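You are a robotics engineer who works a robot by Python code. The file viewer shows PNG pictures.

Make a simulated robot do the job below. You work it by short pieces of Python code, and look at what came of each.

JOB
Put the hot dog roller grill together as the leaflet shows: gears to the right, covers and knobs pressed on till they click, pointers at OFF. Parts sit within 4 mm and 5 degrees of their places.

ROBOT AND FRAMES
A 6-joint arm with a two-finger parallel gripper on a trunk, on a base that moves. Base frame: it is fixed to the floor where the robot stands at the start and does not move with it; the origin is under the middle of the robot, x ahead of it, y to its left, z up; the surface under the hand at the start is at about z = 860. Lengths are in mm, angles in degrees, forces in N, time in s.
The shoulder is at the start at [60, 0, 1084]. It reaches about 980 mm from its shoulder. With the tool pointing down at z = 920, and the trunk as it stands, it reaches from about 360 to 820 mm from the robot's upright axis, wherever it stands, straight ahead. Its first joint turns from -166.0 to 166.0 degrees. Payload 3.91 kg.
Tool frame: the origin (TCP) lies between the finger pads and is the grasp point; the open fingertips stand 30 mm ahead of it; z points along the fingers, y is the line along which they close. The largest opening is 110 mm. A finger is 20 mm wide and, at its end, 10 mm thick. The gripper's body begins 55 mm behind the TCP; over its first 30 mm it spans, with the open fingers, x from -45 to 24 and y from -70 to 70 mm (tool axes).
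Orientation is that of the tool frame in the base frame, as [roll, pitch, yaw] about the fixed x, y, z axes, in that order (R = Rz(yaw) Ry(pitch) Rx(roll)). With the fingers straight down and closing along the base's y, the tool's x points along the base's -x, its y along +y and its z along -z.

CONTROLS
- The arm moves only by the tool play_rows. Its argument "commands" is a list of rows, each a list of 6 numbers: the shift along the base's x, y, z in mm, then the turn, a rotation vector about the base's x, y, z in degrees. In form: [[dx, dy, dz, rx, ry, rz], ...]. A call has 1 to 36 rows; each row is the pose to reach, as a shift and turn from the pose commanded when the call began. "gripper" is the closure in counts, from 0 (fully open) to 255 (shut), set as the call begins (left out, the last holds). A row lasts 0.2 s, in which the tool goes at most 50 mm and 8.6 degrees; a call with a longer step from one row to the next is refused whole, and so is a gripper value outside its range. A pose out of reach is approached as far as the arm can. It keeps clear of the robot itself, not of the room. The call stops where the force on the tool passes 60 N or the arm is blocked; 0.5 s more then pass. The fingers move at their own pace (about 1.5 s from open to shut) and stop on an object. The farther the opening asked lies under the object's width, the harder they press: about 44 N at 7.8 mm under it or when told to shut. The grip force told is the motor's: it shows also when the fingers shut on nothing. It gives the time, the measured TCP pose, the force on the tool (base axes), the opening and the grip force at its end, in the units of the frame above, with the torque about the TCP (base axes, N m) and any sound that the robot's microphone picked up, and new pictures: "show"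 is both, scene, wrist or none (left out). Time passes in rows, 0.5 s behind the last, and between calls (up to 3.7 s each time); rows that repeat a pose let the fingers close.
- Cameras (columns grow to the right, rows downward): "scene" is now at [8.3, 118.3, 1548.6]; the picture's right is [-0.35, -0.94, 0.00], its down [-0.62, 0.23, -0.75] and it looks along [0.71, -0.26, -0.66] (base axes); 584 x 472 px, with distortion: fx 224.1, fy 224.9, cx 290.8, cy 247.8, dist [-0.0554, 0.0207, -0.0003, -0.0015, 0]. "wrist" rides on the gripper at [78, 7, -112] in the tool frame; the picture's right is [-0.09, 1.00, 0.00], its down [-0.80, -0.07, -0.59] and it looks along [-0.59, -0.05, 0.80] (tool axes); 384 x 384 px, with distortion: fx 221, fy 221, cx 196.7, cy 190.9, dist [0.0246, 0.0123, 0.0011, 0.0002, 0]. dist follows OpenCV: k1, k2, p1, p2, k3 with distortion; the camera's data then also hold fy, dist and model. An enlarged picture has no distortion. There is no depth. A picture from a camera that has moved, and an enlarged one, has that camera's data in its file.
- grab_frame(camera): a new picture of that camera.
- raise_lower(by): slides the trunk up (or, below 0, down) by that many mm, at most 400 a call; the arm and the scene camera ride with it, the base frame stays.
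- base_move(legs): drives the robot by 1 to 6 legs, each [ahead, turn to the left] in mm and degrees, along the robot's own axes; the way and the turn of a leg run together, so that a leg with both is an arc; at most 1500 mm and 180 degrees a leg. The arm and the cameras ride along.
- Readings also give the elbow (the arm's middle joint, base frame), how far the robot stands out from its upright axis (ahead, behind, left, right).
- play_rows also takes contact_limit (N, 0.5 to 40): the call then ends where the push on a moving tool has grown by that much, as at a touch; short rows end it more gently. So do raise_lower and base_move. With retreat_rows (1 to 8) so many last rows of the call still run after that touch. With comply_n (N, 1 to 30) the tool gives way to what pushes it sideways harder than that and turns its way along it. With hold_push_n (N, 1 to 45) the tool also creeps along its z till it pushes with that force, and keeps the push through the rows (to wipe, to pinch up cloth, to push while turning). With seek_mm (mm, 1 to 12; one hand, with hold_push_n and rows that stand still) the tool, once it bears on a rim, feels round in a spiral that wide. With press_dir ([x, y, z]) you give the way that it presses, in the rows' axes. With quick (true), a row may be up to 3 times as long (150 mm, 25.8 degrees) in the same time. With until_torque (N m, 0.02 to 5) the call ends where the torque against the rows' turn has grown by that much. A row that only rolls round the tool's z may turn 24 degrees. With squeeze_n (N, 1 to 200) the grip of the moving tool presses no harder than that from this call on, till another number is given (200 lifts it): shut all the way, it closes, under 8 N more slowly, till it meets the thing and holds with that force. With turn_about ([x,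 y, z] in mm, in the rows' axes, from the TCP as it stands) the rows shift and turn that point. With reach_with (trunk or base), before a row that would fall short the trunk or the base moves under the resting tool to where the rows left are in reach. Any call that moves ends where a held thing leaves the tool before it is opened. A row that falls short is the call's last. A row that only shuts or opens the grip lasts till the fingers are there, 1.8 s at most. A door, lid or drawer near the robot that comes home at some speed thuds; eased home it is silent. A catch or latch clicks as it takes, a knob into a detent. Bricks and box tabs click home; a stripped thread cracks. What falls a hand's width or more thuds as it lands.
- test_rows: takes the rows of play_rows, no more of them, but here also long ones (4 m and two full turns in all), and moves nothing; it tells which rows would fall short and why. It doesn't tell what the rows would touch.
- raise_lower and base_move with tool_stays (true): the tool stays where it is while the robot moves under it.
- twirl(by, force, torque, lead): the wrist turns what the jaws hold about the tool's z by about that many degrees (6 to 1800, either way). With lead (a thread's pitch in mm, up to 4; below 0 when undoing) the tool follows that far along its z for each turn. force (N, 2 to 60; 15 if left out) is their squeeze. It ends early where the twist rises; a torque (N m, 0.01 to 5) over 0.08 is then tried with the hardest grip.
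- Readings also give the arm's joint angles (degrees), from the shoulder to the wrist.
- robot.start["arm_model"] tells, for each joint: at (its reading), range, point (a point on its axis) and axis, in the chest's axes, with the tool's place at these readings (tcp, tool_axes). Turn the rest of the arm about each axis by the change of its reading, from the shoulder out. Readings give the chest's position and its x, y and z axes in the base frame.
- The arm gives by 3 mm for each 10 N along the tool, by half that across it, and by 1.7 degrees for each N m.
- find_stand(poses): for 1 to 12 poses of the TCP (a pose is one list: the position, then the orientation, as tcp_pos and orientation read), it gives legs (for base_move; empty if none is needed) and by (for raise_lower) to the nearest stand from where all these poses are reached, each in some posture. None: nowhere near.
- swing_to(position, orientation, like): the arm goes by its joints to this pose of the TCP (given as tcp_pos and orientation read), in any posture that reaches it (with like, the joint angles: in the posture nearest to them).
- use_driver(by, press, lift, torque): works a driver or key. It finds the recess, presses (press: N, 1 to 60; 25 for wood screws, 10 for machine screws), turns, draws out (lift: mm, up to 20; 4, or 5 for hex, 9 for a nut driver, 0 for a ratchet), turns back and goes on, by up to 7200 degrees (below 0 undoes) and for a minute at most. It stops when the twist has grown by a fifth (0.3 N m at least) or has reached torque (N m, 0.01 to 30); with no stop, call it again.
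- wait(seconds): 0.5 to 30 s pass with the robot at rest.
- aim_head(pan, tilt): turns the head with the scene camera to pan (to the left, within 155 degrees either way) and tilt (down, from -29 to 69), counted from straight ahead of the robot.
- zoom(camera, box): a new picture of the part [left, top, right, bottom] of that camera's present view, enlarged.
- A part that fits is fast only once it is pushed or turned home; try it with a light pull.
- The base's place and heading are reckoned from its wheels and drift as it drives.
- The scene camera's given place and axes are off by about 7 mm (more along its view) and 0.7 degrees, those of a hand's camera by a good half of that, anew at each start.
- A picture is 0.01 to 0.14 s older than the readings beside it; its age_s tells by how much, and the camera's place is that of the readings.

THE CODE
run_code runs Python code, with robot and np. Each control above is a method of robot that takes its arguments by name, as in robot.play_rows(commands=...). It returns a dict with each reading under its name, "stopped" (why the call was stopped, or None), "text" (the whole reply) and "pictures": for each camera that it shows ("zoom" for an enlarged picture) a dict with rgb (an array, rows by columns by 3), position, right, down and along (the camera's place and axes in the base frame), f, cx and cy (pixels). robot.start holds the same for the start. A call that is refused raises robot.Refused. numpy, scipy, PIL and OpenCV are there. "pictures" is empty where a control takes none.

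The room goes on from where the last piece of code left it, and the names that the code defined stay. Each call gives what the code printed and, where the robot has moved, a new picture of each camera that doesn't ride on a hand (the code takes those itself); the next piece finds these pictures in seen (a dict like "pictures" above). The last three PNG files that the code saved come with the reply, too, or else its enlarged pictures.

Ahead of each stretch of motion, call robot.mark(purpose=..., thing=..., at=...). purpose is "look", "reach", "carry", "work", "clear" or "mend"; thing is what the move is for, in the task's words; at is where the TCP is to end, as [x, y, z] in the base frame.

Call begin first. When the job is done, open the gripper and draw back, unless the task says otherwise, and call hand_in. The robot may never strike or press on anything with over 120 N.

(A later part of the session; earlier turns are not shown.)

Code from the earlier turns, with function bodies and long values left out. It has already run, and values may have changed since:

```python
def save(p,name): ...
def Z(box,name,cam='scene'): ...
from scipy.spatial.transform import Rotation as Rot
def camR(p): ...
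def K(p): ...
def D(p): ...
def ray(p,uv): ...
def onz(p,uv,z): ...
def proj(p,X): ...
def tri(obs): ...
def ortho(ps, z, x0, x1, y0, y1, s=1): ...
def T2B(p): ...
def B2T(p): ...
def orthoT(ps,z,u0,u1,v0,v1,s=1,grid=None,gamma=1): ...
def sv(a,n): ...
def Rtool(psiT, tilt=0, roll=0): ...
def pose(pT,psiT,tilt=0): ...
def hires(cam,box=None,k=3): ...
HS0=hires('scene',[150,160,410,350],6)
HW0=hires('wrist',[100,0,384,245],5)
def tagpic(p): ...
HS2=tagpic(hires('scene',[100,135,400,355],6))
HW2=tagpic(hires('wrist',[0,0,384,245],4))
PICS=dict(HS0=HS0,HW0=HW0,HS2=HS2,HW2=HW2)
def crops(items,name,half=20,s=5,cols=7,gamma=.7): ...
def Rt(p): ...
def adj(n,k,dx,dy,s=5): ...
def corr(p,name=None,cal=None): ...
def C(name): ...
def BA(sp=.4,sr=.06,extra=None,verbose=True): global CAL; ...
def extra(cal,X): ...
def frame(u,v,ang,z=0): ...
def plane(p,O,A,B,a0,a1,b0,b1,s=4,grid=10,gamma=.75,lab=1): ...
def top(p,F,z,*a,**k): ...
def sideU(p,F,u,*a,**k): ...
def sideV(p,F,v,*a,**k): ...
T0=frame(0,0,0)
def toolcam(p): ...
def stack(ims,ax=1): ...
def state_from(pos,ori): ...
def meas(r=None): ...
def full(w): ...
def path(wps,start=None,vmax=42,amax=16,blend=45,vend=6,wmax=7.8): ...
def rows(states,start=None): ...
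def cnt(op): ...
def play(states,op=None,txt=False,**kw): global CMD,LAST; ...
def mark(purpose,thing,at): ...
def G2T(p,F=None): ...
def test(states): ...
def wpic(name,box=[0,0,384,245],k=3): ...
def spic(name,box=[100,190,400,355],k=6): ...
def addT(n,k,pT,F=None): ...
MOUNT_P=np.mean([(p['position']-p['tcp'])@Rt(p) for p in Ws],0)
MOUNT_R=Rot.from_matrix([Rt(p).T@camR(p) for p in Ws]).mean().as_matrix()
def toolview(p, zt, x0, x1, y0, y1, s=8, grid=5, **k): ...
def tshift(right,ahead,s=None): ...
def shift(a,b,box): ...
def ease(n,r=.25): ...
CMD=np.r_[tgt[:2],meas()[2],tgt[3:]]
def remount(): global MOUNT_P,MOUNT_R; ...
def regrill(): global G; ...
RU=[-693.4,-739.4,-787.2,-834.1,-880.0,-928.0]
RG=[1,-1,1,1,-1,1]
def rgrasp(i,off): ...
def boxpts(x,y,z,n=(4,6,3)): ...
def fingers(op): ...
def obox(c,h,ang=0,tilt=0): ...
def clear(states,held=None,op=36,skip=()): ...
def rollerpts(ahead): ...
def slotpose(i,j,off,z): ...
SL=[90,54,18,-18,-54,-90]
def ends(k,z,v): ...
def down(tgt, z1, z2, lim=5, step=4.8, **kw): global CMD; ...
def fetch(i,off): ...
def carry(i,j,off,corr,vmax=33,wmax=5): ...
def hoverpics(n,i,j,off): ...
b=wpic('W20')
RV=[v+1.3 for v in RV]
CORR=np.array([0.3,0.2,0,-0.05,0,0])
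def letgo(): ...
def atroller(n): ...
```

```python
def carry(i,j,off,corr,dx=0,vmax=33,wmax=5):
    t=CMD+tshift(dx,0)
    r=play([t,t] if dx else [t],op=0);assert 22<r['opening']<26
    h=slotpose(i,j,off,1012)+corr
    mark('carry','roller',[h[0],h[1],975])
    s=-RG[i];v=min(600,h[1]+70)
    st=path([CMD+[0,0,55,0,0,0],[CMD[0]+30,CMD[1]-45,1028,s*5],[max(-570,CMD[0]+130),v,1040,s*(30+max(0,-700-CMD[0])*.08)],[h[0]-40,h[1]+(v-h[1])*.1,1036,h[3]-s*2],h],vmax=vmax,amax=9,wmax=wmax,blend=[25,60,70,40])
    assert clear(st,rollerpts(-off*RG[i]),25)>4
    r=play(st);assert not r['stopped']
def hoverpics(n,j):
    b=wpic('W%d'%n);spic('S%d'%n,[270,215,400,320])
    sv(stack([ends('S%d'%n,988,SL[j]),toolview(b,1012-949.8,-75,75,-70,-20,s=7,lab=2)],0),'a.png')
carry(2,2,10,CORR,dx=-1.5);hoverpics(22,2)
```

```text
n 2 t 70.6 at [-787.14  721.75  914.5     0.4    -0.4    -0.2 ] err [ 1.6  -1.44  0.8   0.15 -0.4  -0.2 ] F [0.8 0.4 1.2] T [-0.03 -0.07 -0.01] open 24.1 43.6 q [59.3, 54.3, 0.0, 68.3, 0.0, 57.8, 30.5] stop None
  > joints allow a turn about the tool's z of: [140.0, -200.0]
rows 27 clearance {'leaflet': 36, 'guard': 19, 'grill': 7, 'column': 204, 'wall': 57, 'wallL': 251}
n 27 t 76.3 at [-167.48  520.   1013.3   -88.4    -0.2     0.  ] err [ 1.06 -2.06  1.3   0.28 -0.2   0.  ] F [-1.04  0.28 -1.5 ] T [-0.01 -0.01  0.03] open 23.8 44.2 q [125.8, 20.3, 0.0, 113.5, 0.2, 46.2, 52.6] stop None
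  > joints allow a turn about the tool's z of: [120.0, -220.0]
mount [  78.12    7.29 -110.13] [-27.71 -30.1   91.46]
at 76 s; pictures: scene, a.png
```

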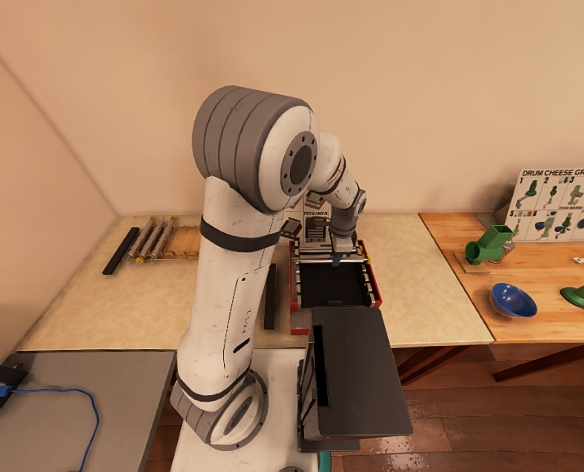

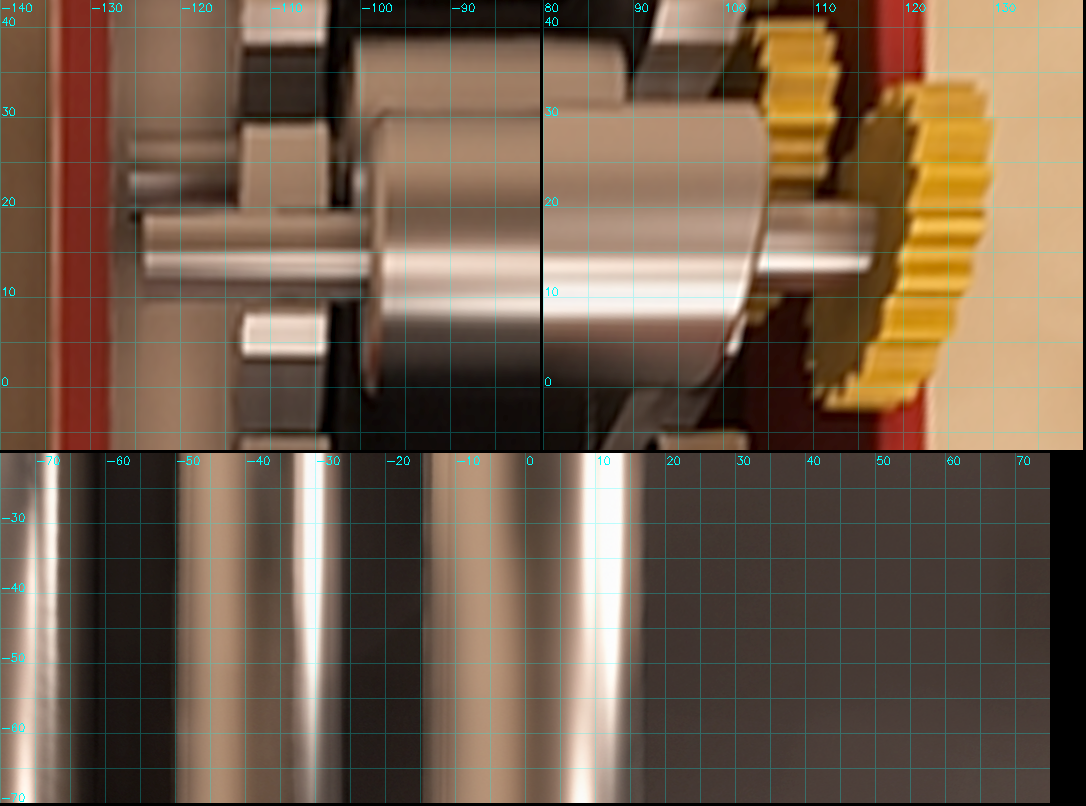

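```python
CMD+=np.array([1.0,-1.3,0.8,0.15,0,0])
r=down(CMD+[-1.0,1.6,0,-0.1,0,0],1005,975.3,lim=7)
spic('S23',[270,215,400,320]);sv(ends('S23',949.8,18),'b.png')
if meas()[2]<977.5:
    letgo();r=play(fetch(3,10));atroller(24)
```

```text
n 9 t 78.5 at [-169.97  522.51  976.7   -88.5    -0.2    -0.1 ] err [-1.44  0.15  1.4   0.13 -0.2  -0.1 ] F [ 0.29 -2.6   5.4 ] T [-0.07  0.08 -0.01] open 23.8 44.4 q [125.5, 23.8, 0.0, 114.9, 0.1, 41.5, 53.2] stop None
  > joints allow a turn about the tool's z of: [120.0, -220.0]
n 1 t 79.2 at [-169.44  521.73  976.    -88.5    -0.2    -0.3 ] err [-0.9   0.37  0.2   0.13 -0.2  -0.3 ] F [-0.83 -3.76  0.5 ] T [-0.08 -0.   -0.01] open 29.6 0.0 q [125.6, 23.8, 0.0, 115.0, 0.0, 41.5, 53.2] stop None
  > joints allow a turn about the tool's z of: [120.0, -220.0]
rows 23 clearance {'leaflet': 105, 'guard': 48, 'column': 203, 'wall': 117, 'wallL': 206}
n 23 t 84.4 at [-836.56  724.3   912.5     0.1    -0.1     0.1 ] err [-2.41  1.3  -1.2  -0.15 -0.1   0.1 ] F [ 0.2  0.1 -0.8] T [ 0.03 -0.01 -0.01] open 30.0 0.1 q [56.2, 58.7, 0.0, 59.5, 0.2, 61.9, 33.8] stop None
  > joints allow a turn about the tool's z of: [130.0, -200.0]
mount [  77.18    5.01 -113.06] [-27.57 -29.98  91.39]
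at 84 s; pictures: scene, b.png, a.png
```

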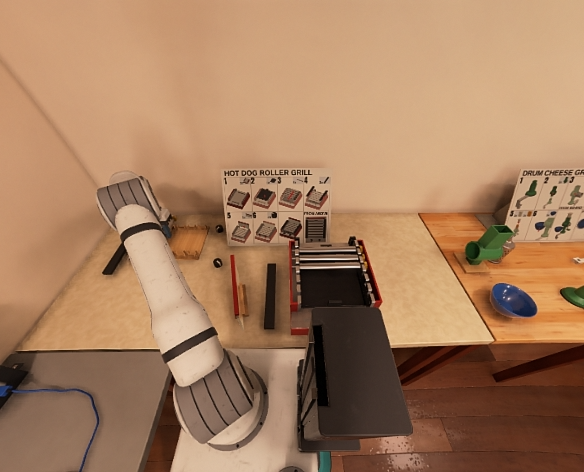

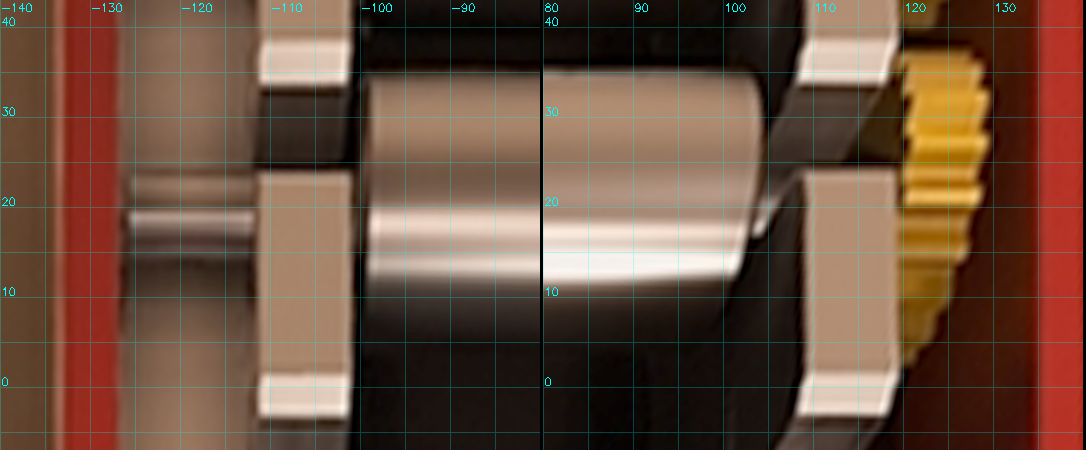

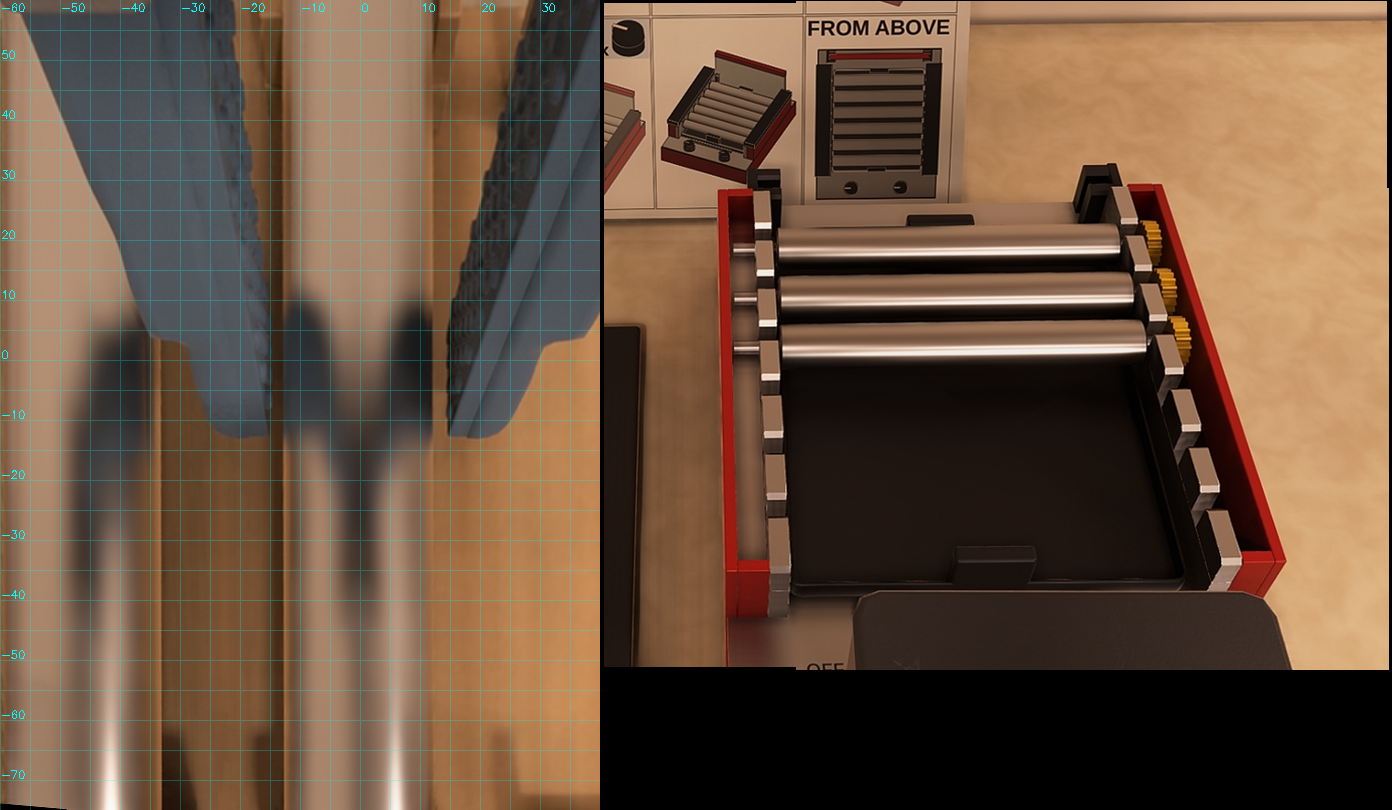

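```python
def esterr(k):
    p=PICS[k];R=camR(p)@MOUNT_R.T;t=p['position']-R@MOUNT_P
    return (state_from(t,Rot.from_matrix(R).as_euler('xyz',degrees=True))+state_from(p['tcp'],p['ori']))/2-p['cmd']
remount()
for k in PICS:
    if k[0]=='W' and int(k[1:])>=13: print(k,esterr(k))
CMD+=np.array([-1.0,1.0,-0.2,0,0,0])
carry(3,3,10,np.array([0.8,0,0,-0.05,0,0]));hoverpics(25,3);print(esterr('W25'))
```

```text
[  78.41    6.8  -111.41]
W13 [-0.15  0.23 -0.    0.17  0.   -0.06]
W14 [-0.73 -0.37  0.08  0.18  0.12 -0.04]
W15 [ 0.59 -0.05 -0.12  0.15  0.11 -0.13]
W16 [-0.11 -1.62  0.61  0.29 -0.06  0.11]
W17 [-0.08 -0.36  1.1   0.24  0.02  0.08]
W18 [-1.42  0.05 -0.3   0.04 -0.09 -0.04]
W19 [-0.34 -0.34 -0.61  0.12 -0.01 -0.1 ]
W20 [-0.26 -0.56  0.53  0.13 -0.02 -0.07]
W21 [ 0.89 -1.19  0.73  0.18 -0.22 -0.1 ]
W22 [ 1.25 -1.71  0.69  0.32 -0.17  0.03]
W24 [-1.65  1.82 -0.45 -0.07 -0.15  0.11]
n 1 t 85.0 at [-836.8   724.48  912.6     0.1    -0.1     0.1 ] err [-1.65  0.48 -0.9  -0.15 -0.1   0.1 ] F [-0.36  0.02 -0.3 ] T [-0.05  0.02 -0.01] open 23.8 43.9 q [56.1, 58.7, 0.0, 59.4, 0.2, 61.9, 33.8] stop None
  > mean force: [-0.32, 0.07, 0.2]
  > joints allow a turn about the tool's z of: [130.0, -200.0]
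rows 29 clearance {'leaflet': 61, 'guard': 19, 'grill': 7, 'column': 167, 'wall': 56, 'wallL': 205}
n 29 t 91.3 at [-166.9   484.88 1009.8   -88.6    -0.1     0.  ] err [ 0.27 -0.99 -2.2   0.08 -0.1   0.  ] F [ 0.3 -0.1 -1.5] T [ 0.01 -0.01 -0.02] open 23.8 44.1 q [128.5, 17.2, 0.0, 118.6, 0.0, 44.3, 50.3] stop None
  > joints allow a turn about the tool's z of: [120.0, -220.0]
mount [  78.72    7.5  -112.56] [-27.68 -30.29  91.4 ]
[ 0.27 -0.68 -1.51  0.12 -0.02 -0.04]
at 91 s; pictures: scene, a.png
```

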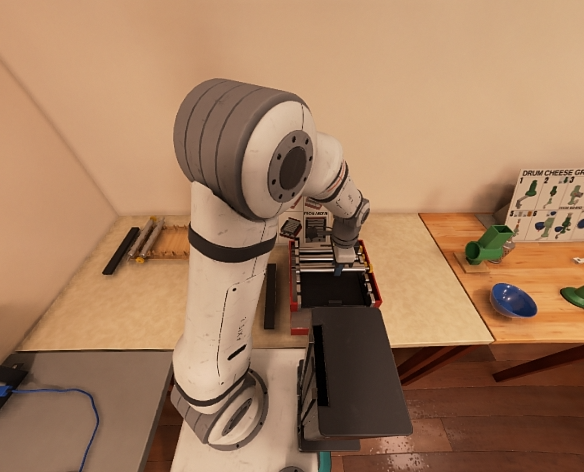

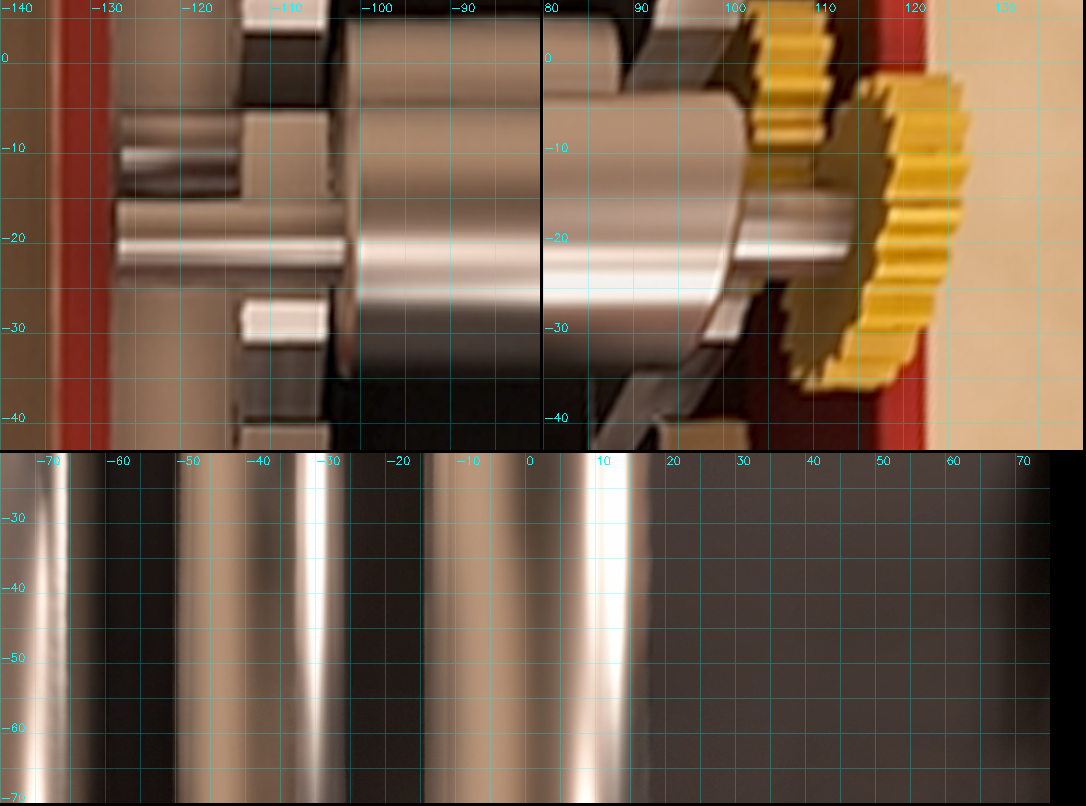

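```python
r=down(CMD+[2.3,0.0,0,0,0,0],1005,975.5,lim=7)
spic('S26',[270,215,400,320]);sv(ends('S26',949.8,-18),'b.png')
if meas()[2]<977.5:
    letgo();r=play(fetch(4,10));atroller(27);print(esterr('W27'))
```

```text
n 9 t 93.5 at [-164.08  485.13  975.8   -88.7    -0.1     0.  ] err [ 0.8  -0.74  0.3  -0.02 -0.1   0.  ] F [-0.06 -0.08 -0.5 ] T [ 0.02  0.02 -0.03] open 23.8 43.6 q [128.8, 21.0, 0.0, 120.0, 0.1, 39.1, 50.0] stop None
  > joints allow a turn about the tool's z of: [120.0, -220.0]
n 1 t 94.2 at [-166.22  484.62  976.3   -88.7    -0.1     0.1 ] err [-1.35 -0.25  0.3  -0.02 -0.1   0.1 ] F [-0.14  0.48  0.3 ] T [-0.03  0.03 -0.01] open 29.6 0.0 q [128.8, 20.7, 0.0, 120.2, 0.1, 39.1, 50.1] stop None
  > joints allow a turn about the tool's z of: [120.0, -220.0]
rows 24 clearance {'leaflet': 137, 'guard': 32, 'column': 166, 'wall': 137, 'wallL': 160}
n 24 t 99.5 at [-879.14  704.68  914.1     0.     -0.1    -0.1 ] err [ 0.81  1.78  0.4  -0.25 -0.1  -0.1 ] F [0.22 0.46 0.3 ] T [-0.01 -0.02  0.  ] open 29.6 0.0 q [52.2, 60.5, 0.0, 55.7, 0.2, 63.9, 37.9] stop None
  > joints allow a turn about the tool's z of: [130.0, -210.0]
mount [  79.34    7.11 -111.47] [-27.78 -29.96  91.63]
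[ 0.46  1.32  0.43 -0.27 -0.09  0.02]
at 100 s; pictures: scene, b.png, a.png
```

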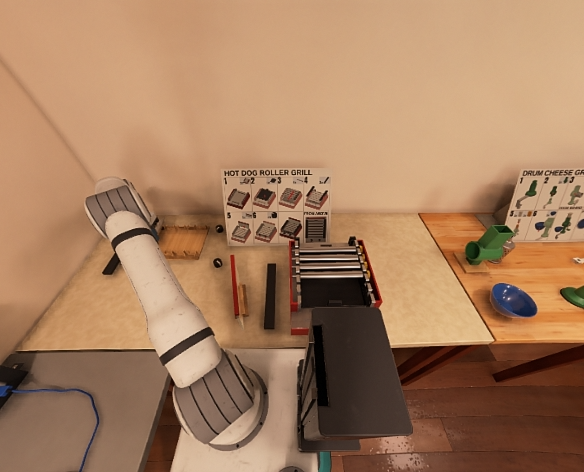

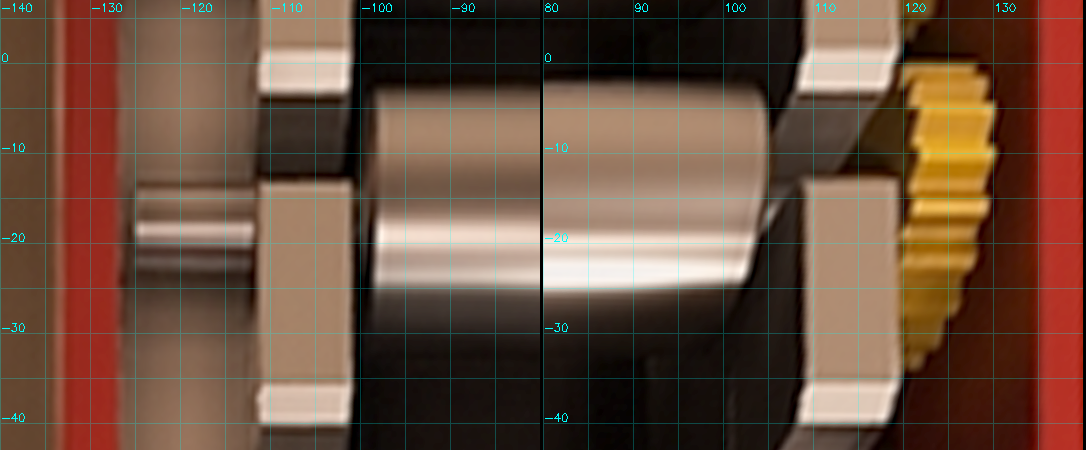

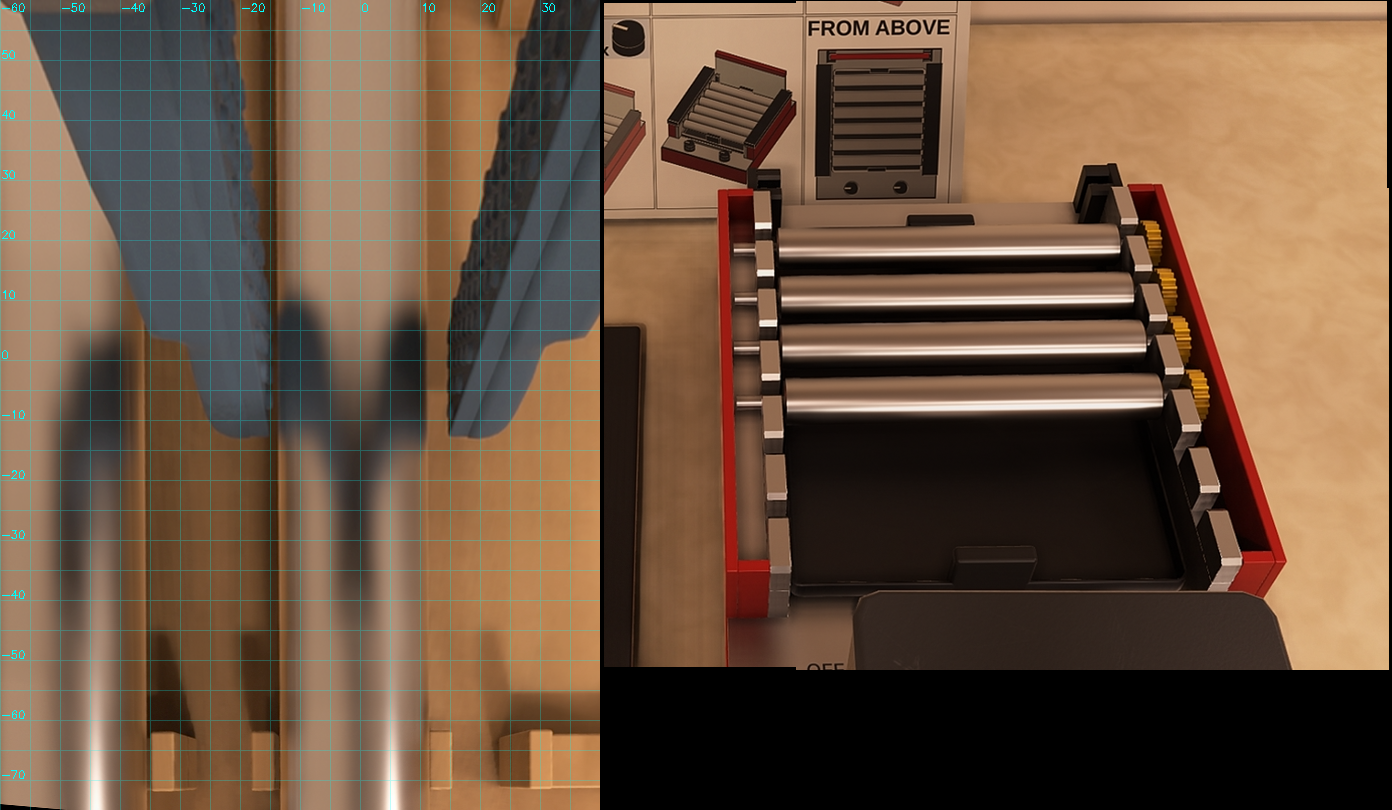

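```python
carry(4,4,10,np.array([-1.3,0,0,-0.05,0,0]),dx=-0.8);hoverpics(28,4);print(esterr('W28'))
```

```text
n 2 t 100.3 at [-880.97  703.42  913.3     0.     -0.1    -0.  ] err [-0.21  0.53 -0.4  -0.25 -0.1  -0.  ] F [-1.3  0.1  1.2] T [ 0.07 -0.   -0.01] open 23.8 43.9 q [52.2, 60.5, 0.0, 55.6, 0.2, 63.9, 37.9] stop None
  > joints allow a turn about the tool's z of: [130.0, -210.0]
rows 30 clearance {'leaflet': 142, 'guard': 19, 'grill': 7, 'column': 131, 'wall': 57, 'wallL': 159}
n 30 t 106.9 at [-168.66  450.14 1012.3    91.1    -0.1     0.1 ] err [-0.24  0.26  0.3  -0.22 -0.1   0.1 ] F [ 0.6  0.8 -1.5] T [0.01 0.01 0.02] open 23.8 43.8 q [131.4, 13.8, 0.0, 123.5, -0.1, 42.9, -132.2] stop None
  > joints allow a turn about the tool's z of: [300.0, -40.0]
mount [  78.5     7.46 -111.65] [-27.78 -30.2   91.5 ]
[-0.35 -0.13  0.53 -0.21 -0.02  0.13]
at 107 s; pictures: scene, a.png
```

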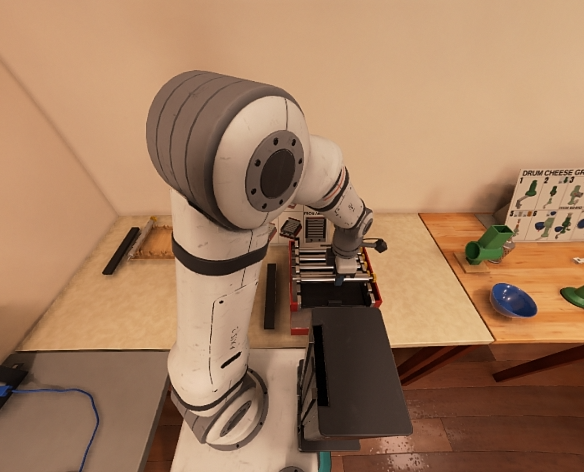

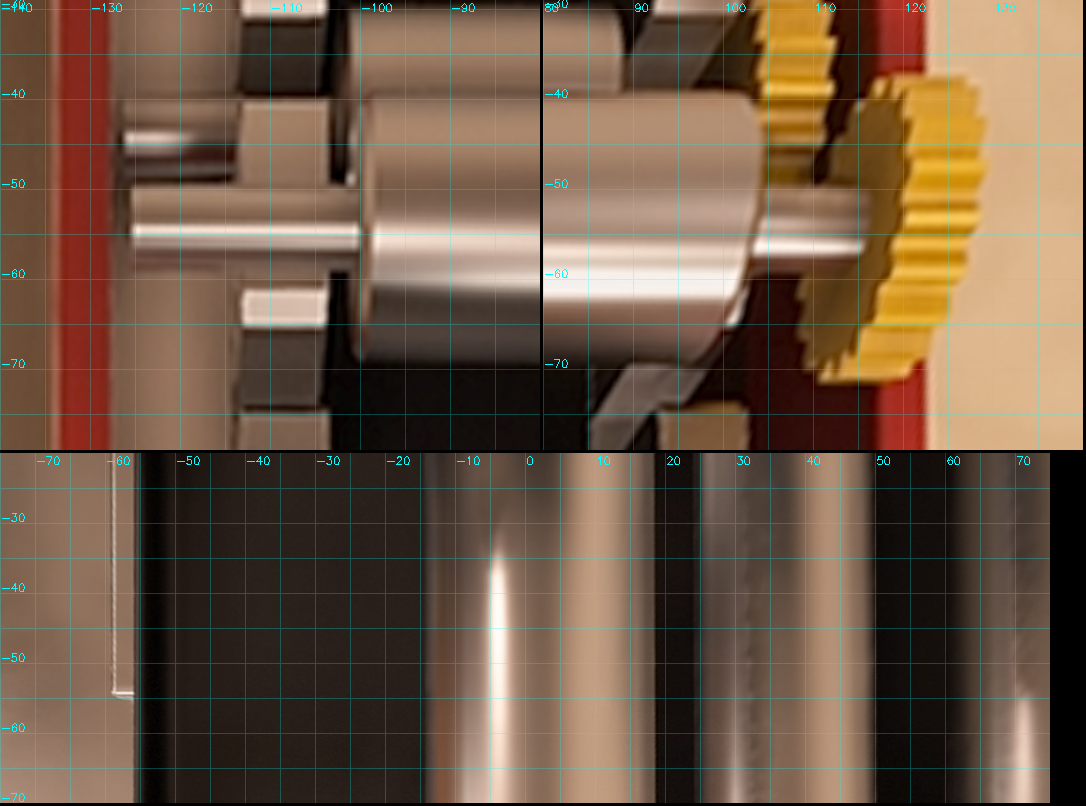

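```python
r=down(CMD+[0.3,-0.5,0,0.15,0,0],1005,975.5,lim=7)
spic('S29',[270,215,400,320]);sv(ends('S29',949.8,-54),'b.png')
RU[5]-=0.5;RV[5]-=1.2
if meas()[2]<977.5:
    letgo();r=play(fetch(5,-37));atroller(30);print(esterr('W30'));save(PICS['W30'],'c.png')
```

```text
n 9 t 109.0 at [-168.06  449.44  975.1    91.5    -0.      0.1 ] err [ 0.05  0.06 -0.4   0.03 -0.    0.1 ] F [-0.36  0.52  1.  ] T [0.02 0.08 0.03] open 23.8 44.2 q [131.4, 17.8, 0.0, 125.2, -0.2, 37.0, -132.5] stop None
  > joints allow a turn about the tool's z of: [300.0, -40.0]
n 1 t 109.7 at [-168.38  448.18  974.5    91.5    -0.      0.1 ] err [-0.27 -0.2  -1.5   0.03 -0.    0.1 ] F [-0.02  0.64  0.4 ] T [-0.03 -0.    0.  ] open 30.1 0.1 q [131.5, 17.8, 0.0, 125.3, -0.2, 37.0, -132.6] stop None
  > joints allow a turn about the tool's z of: [300.0, -40.0]
rows 25 clearance {'leaflet': 153, 'guard': 31, 'column': 129, 'wall': 165, 'wallL': 111}
n 25 t 115.0 at [-929.85  673.77  912.6     0.1    -0.     -0.2 ] err [-1.51 -0.63 -1.1  -0.15 -0.   -0.2 ] F [0.46 0.78 0.6 ] T [-0.03 -0.    0.02] open 30.1 0.1 q [47.6, 62.7, 0.0, 51.6, 0.0, 66.0, 42.4] stop None
  > joints allow a turn about the tool's z of: [130.0, -210.0]
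mount [  79.03    7.85 -109.63] [-27.59 -30.03  91.46]
[-2.12 -1.   -2.04 -0.11 -0.03 -0.19]
at 115 s; pictures: scene, b.png, a.png, c.png
```

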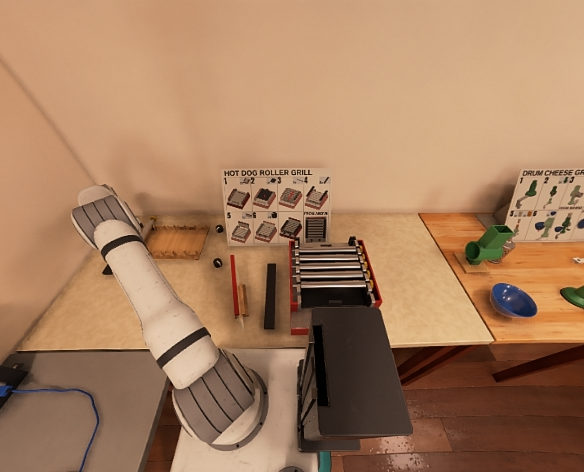

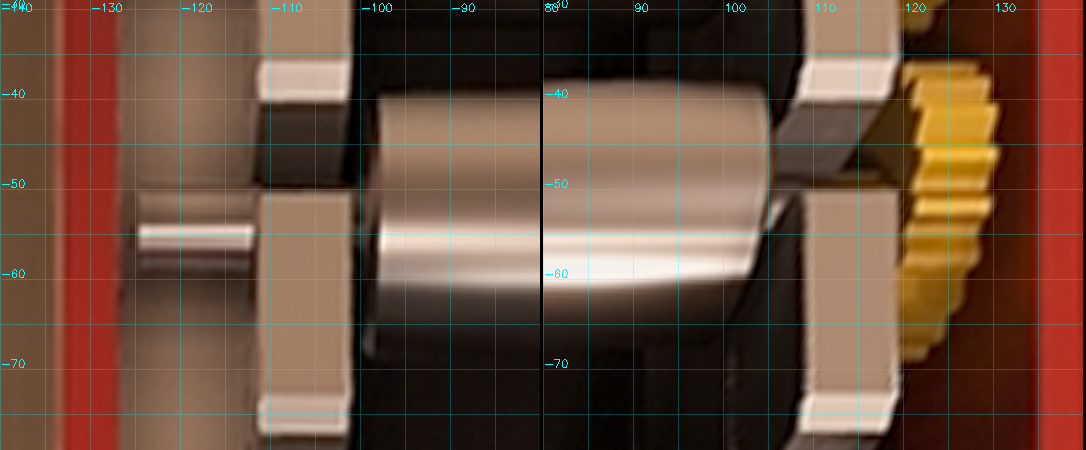

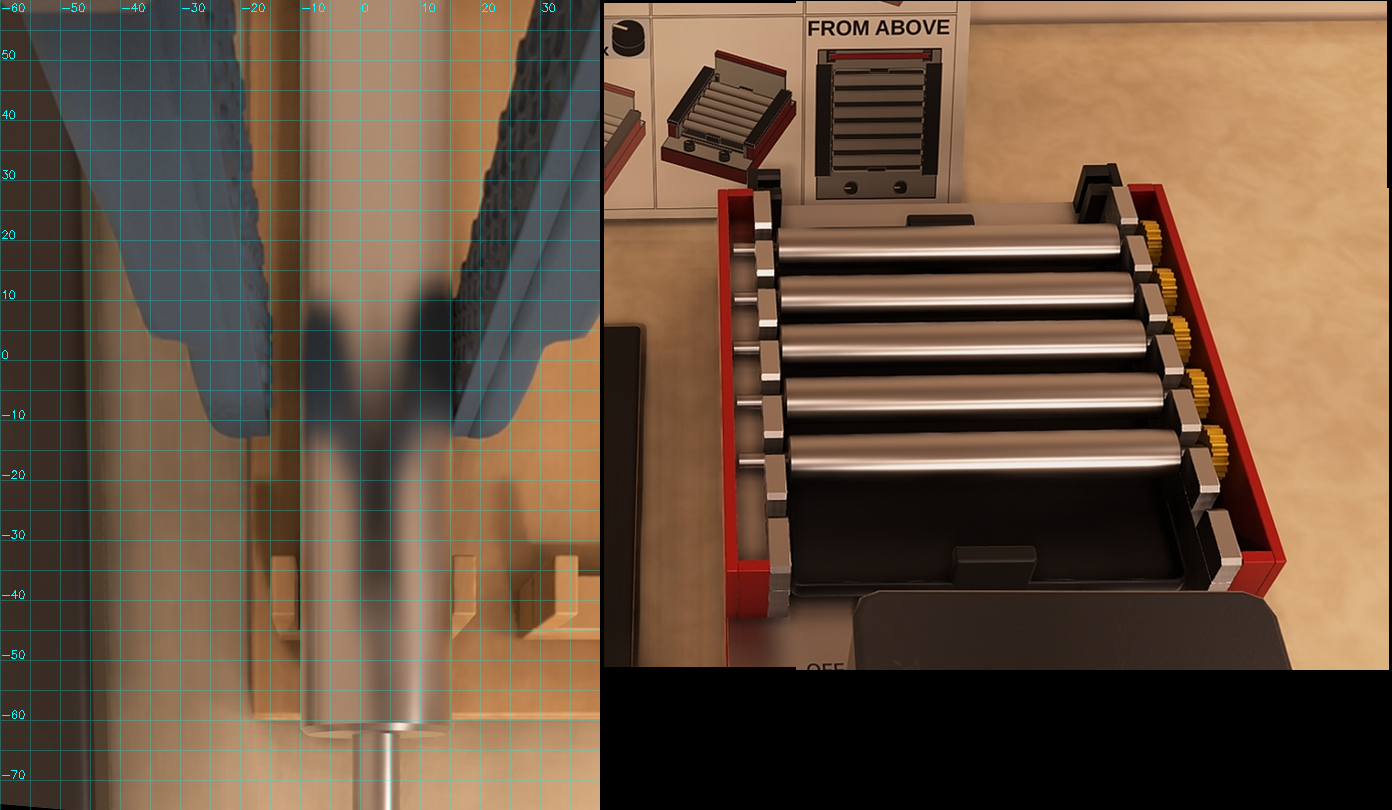

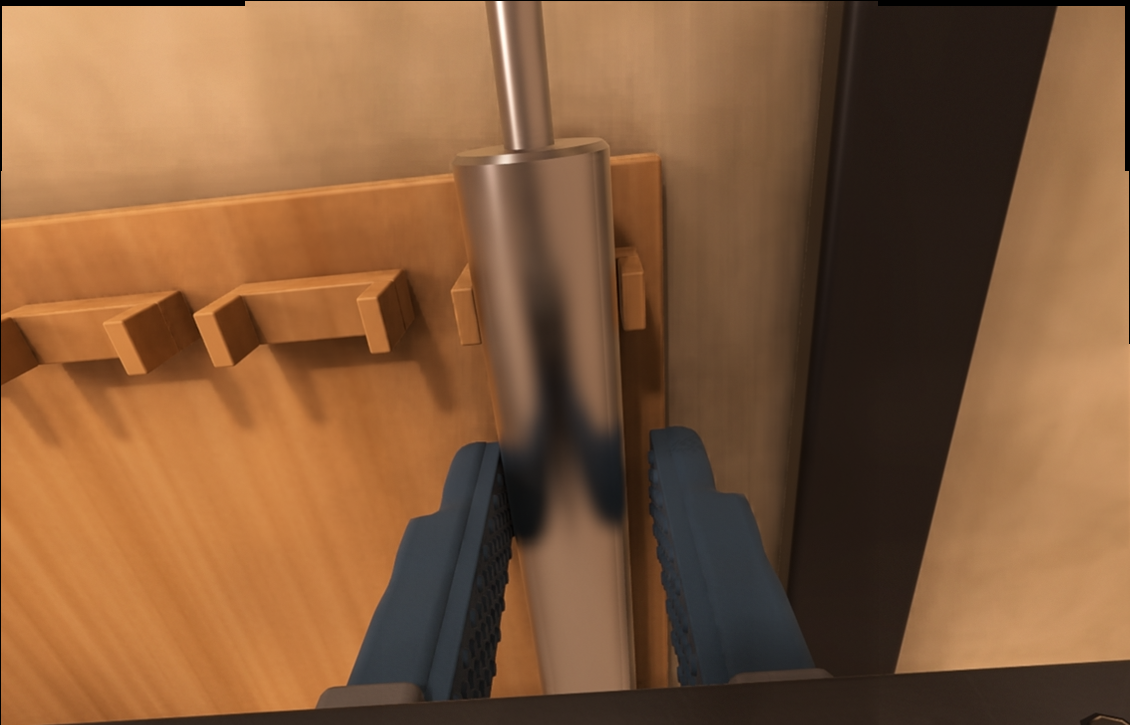

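```python
carry(5,5,-38.3,np.array([0,0,0,0,0,0]),dx=2.3,vmax=32,wmax=4.5);hoverpics(31,5);print(esterr('W31'))
sv(toolview(PICS['W31'],1012-966.4,-90,90,-85,10,s=7,lab=2),'b.png');save(PICS['W31'],'c.png')
```

```text
n 2 t 115.5 at [-927.85  673.77  914.      0.2    -0.     -0.1 ] err [-1.81 -0.64  0.3  -0.05 -0.   -0.1 ] F [0.66 0.88 0.1 ] T [-0.05  0.02 -0.01] open 23.9 43.8 q [47.7, 62.1, 0.0, 52.7, 0.0, 65.4, 42.2] stop None
  > joints allow a turn about the tool's z of: [130.0, -210.0]
rows 31 clearance {'leaflet': 82, 'guard': 19, 'grill': 7, 'column': 94, 'wall': 57, 'wallL': 114}
n 31 t 122.1 at [-214.77  411.89 1011.4   -88.7    -0.2     0.2 ] err [-0.23 -0.85 -0.6  -0.07 -0.2   0.2 ] F [ 0.48 -0.36 -2.1 ] T [-0.02  0.06 -0.01] open 23.8 43.3 q [129.9, 7.0, 0.0, 133.2, 0.4, 39.8, 48.6] stop None
  > joints allow a turn about the tool's z of: [120.0, -220.0]
mount [  77.42    7.07 -110.81] [-27.66 -30.25  91.33]
[ 0.4  -0.69 -0.81  0.   -0.14  0.15]
at 122 s; pictures: scene, a.png, b.png, c.png
```

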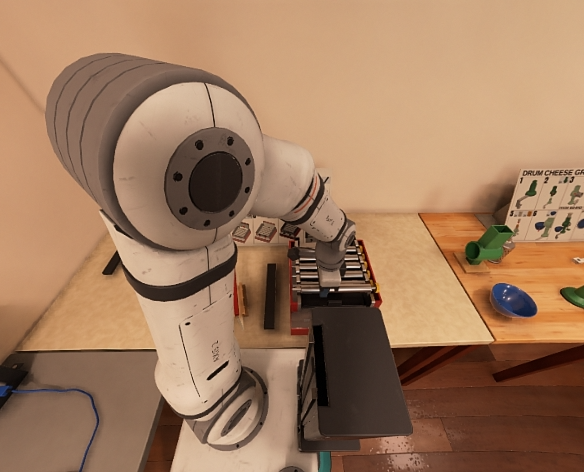

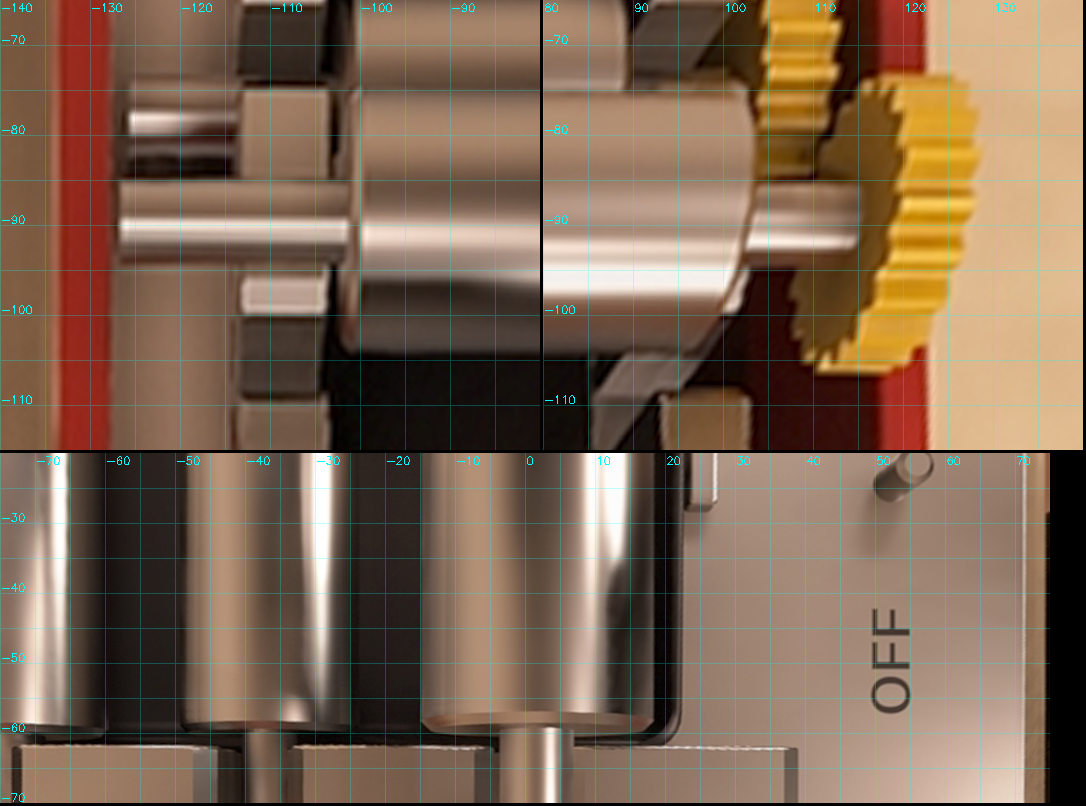

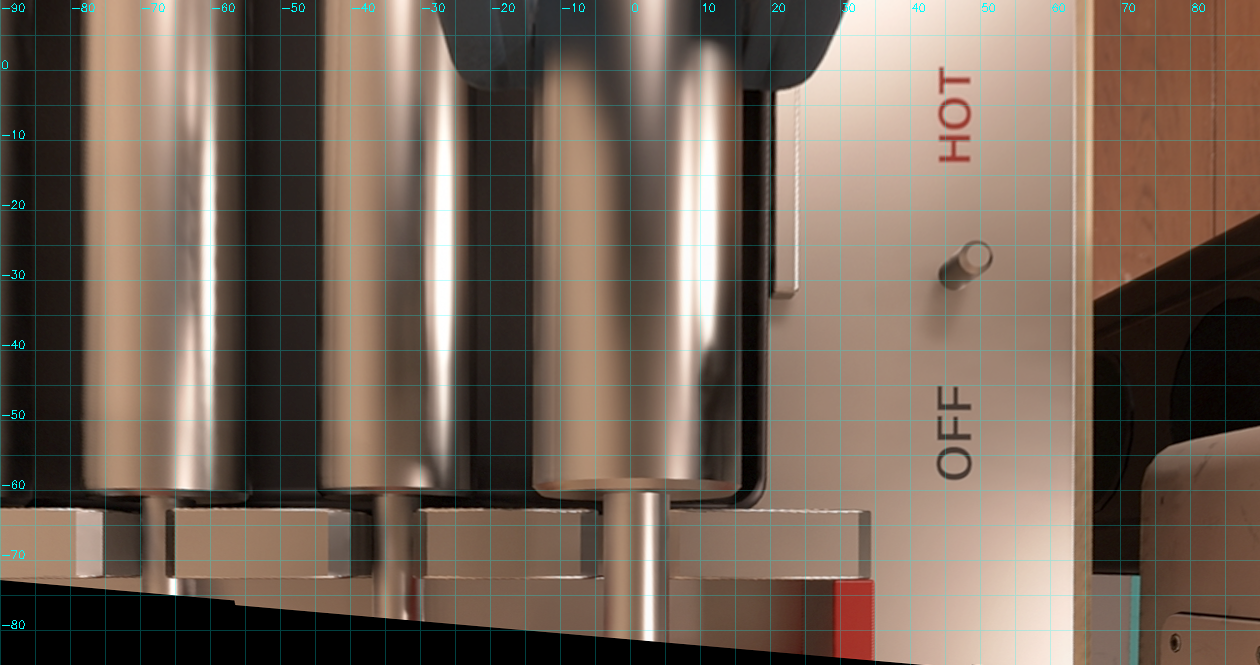

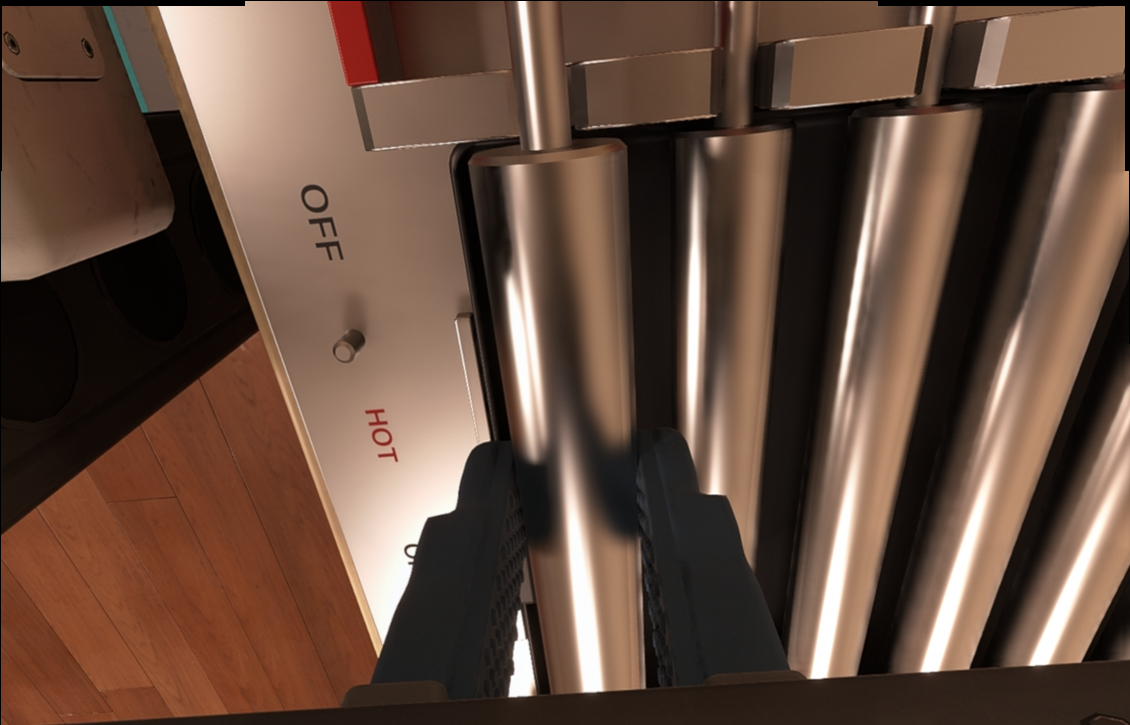

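```python
r=down(CMD+[1.6,-0.1,0,0.05,0,0],1005,975.2,lim=7)
spic('S32',[270,215,400,320]);b=wpic('W32');sv(stack([b['rgb'],ends('S32',949.8,-90)],0),'a.png')
sv(stack([top(C(k),T0,878.3,-405,-345,325,605,s=4,gamma=.55,lab=2) for k in('W5','HS2','HS0')]+[top(C(k),T0,878.3,-1030,-960,520,800,s=4,gamma=.55,lab=2) for k in('S10b','HW2','W30')]),'b.png')
crops([('c1 HS0',HS0,(858,795)),('c1 HS2',HS2,(1052,1175)),('c1 HW0',HW0,(1175,775)),('c1 W5',PICS['W5'],(100,150)),('c2 S10b',PICS['S10b'],(120,445)),('c2 HW2',HW2,(710,800))],'c.png',half=50,s=5,cols=3,gamma=.45)
```

```text
n 9 t 124.4 at [-213.55  411.35  975.    -88.6    -0.1     0.2 ] err [-0.61 -1.29 -0.2  -0.02 -0.1   0.2 ] F [ 0.98  0.14 -1.3 ] T [-0.02  0.02 -0.01] open 23.8 43.9 q [130.1, 11.6, 0.0, 134.9, 0.4, 33.4, 48.3] stop None
  > joints allow a turn about the tool's z of: [120.0, -220.0]
mount [  78.97    6.93 -111.34] [-27.58 -30.14  91.49]
at 124 s; pictures: scene, a.png, b.png, c.png
```

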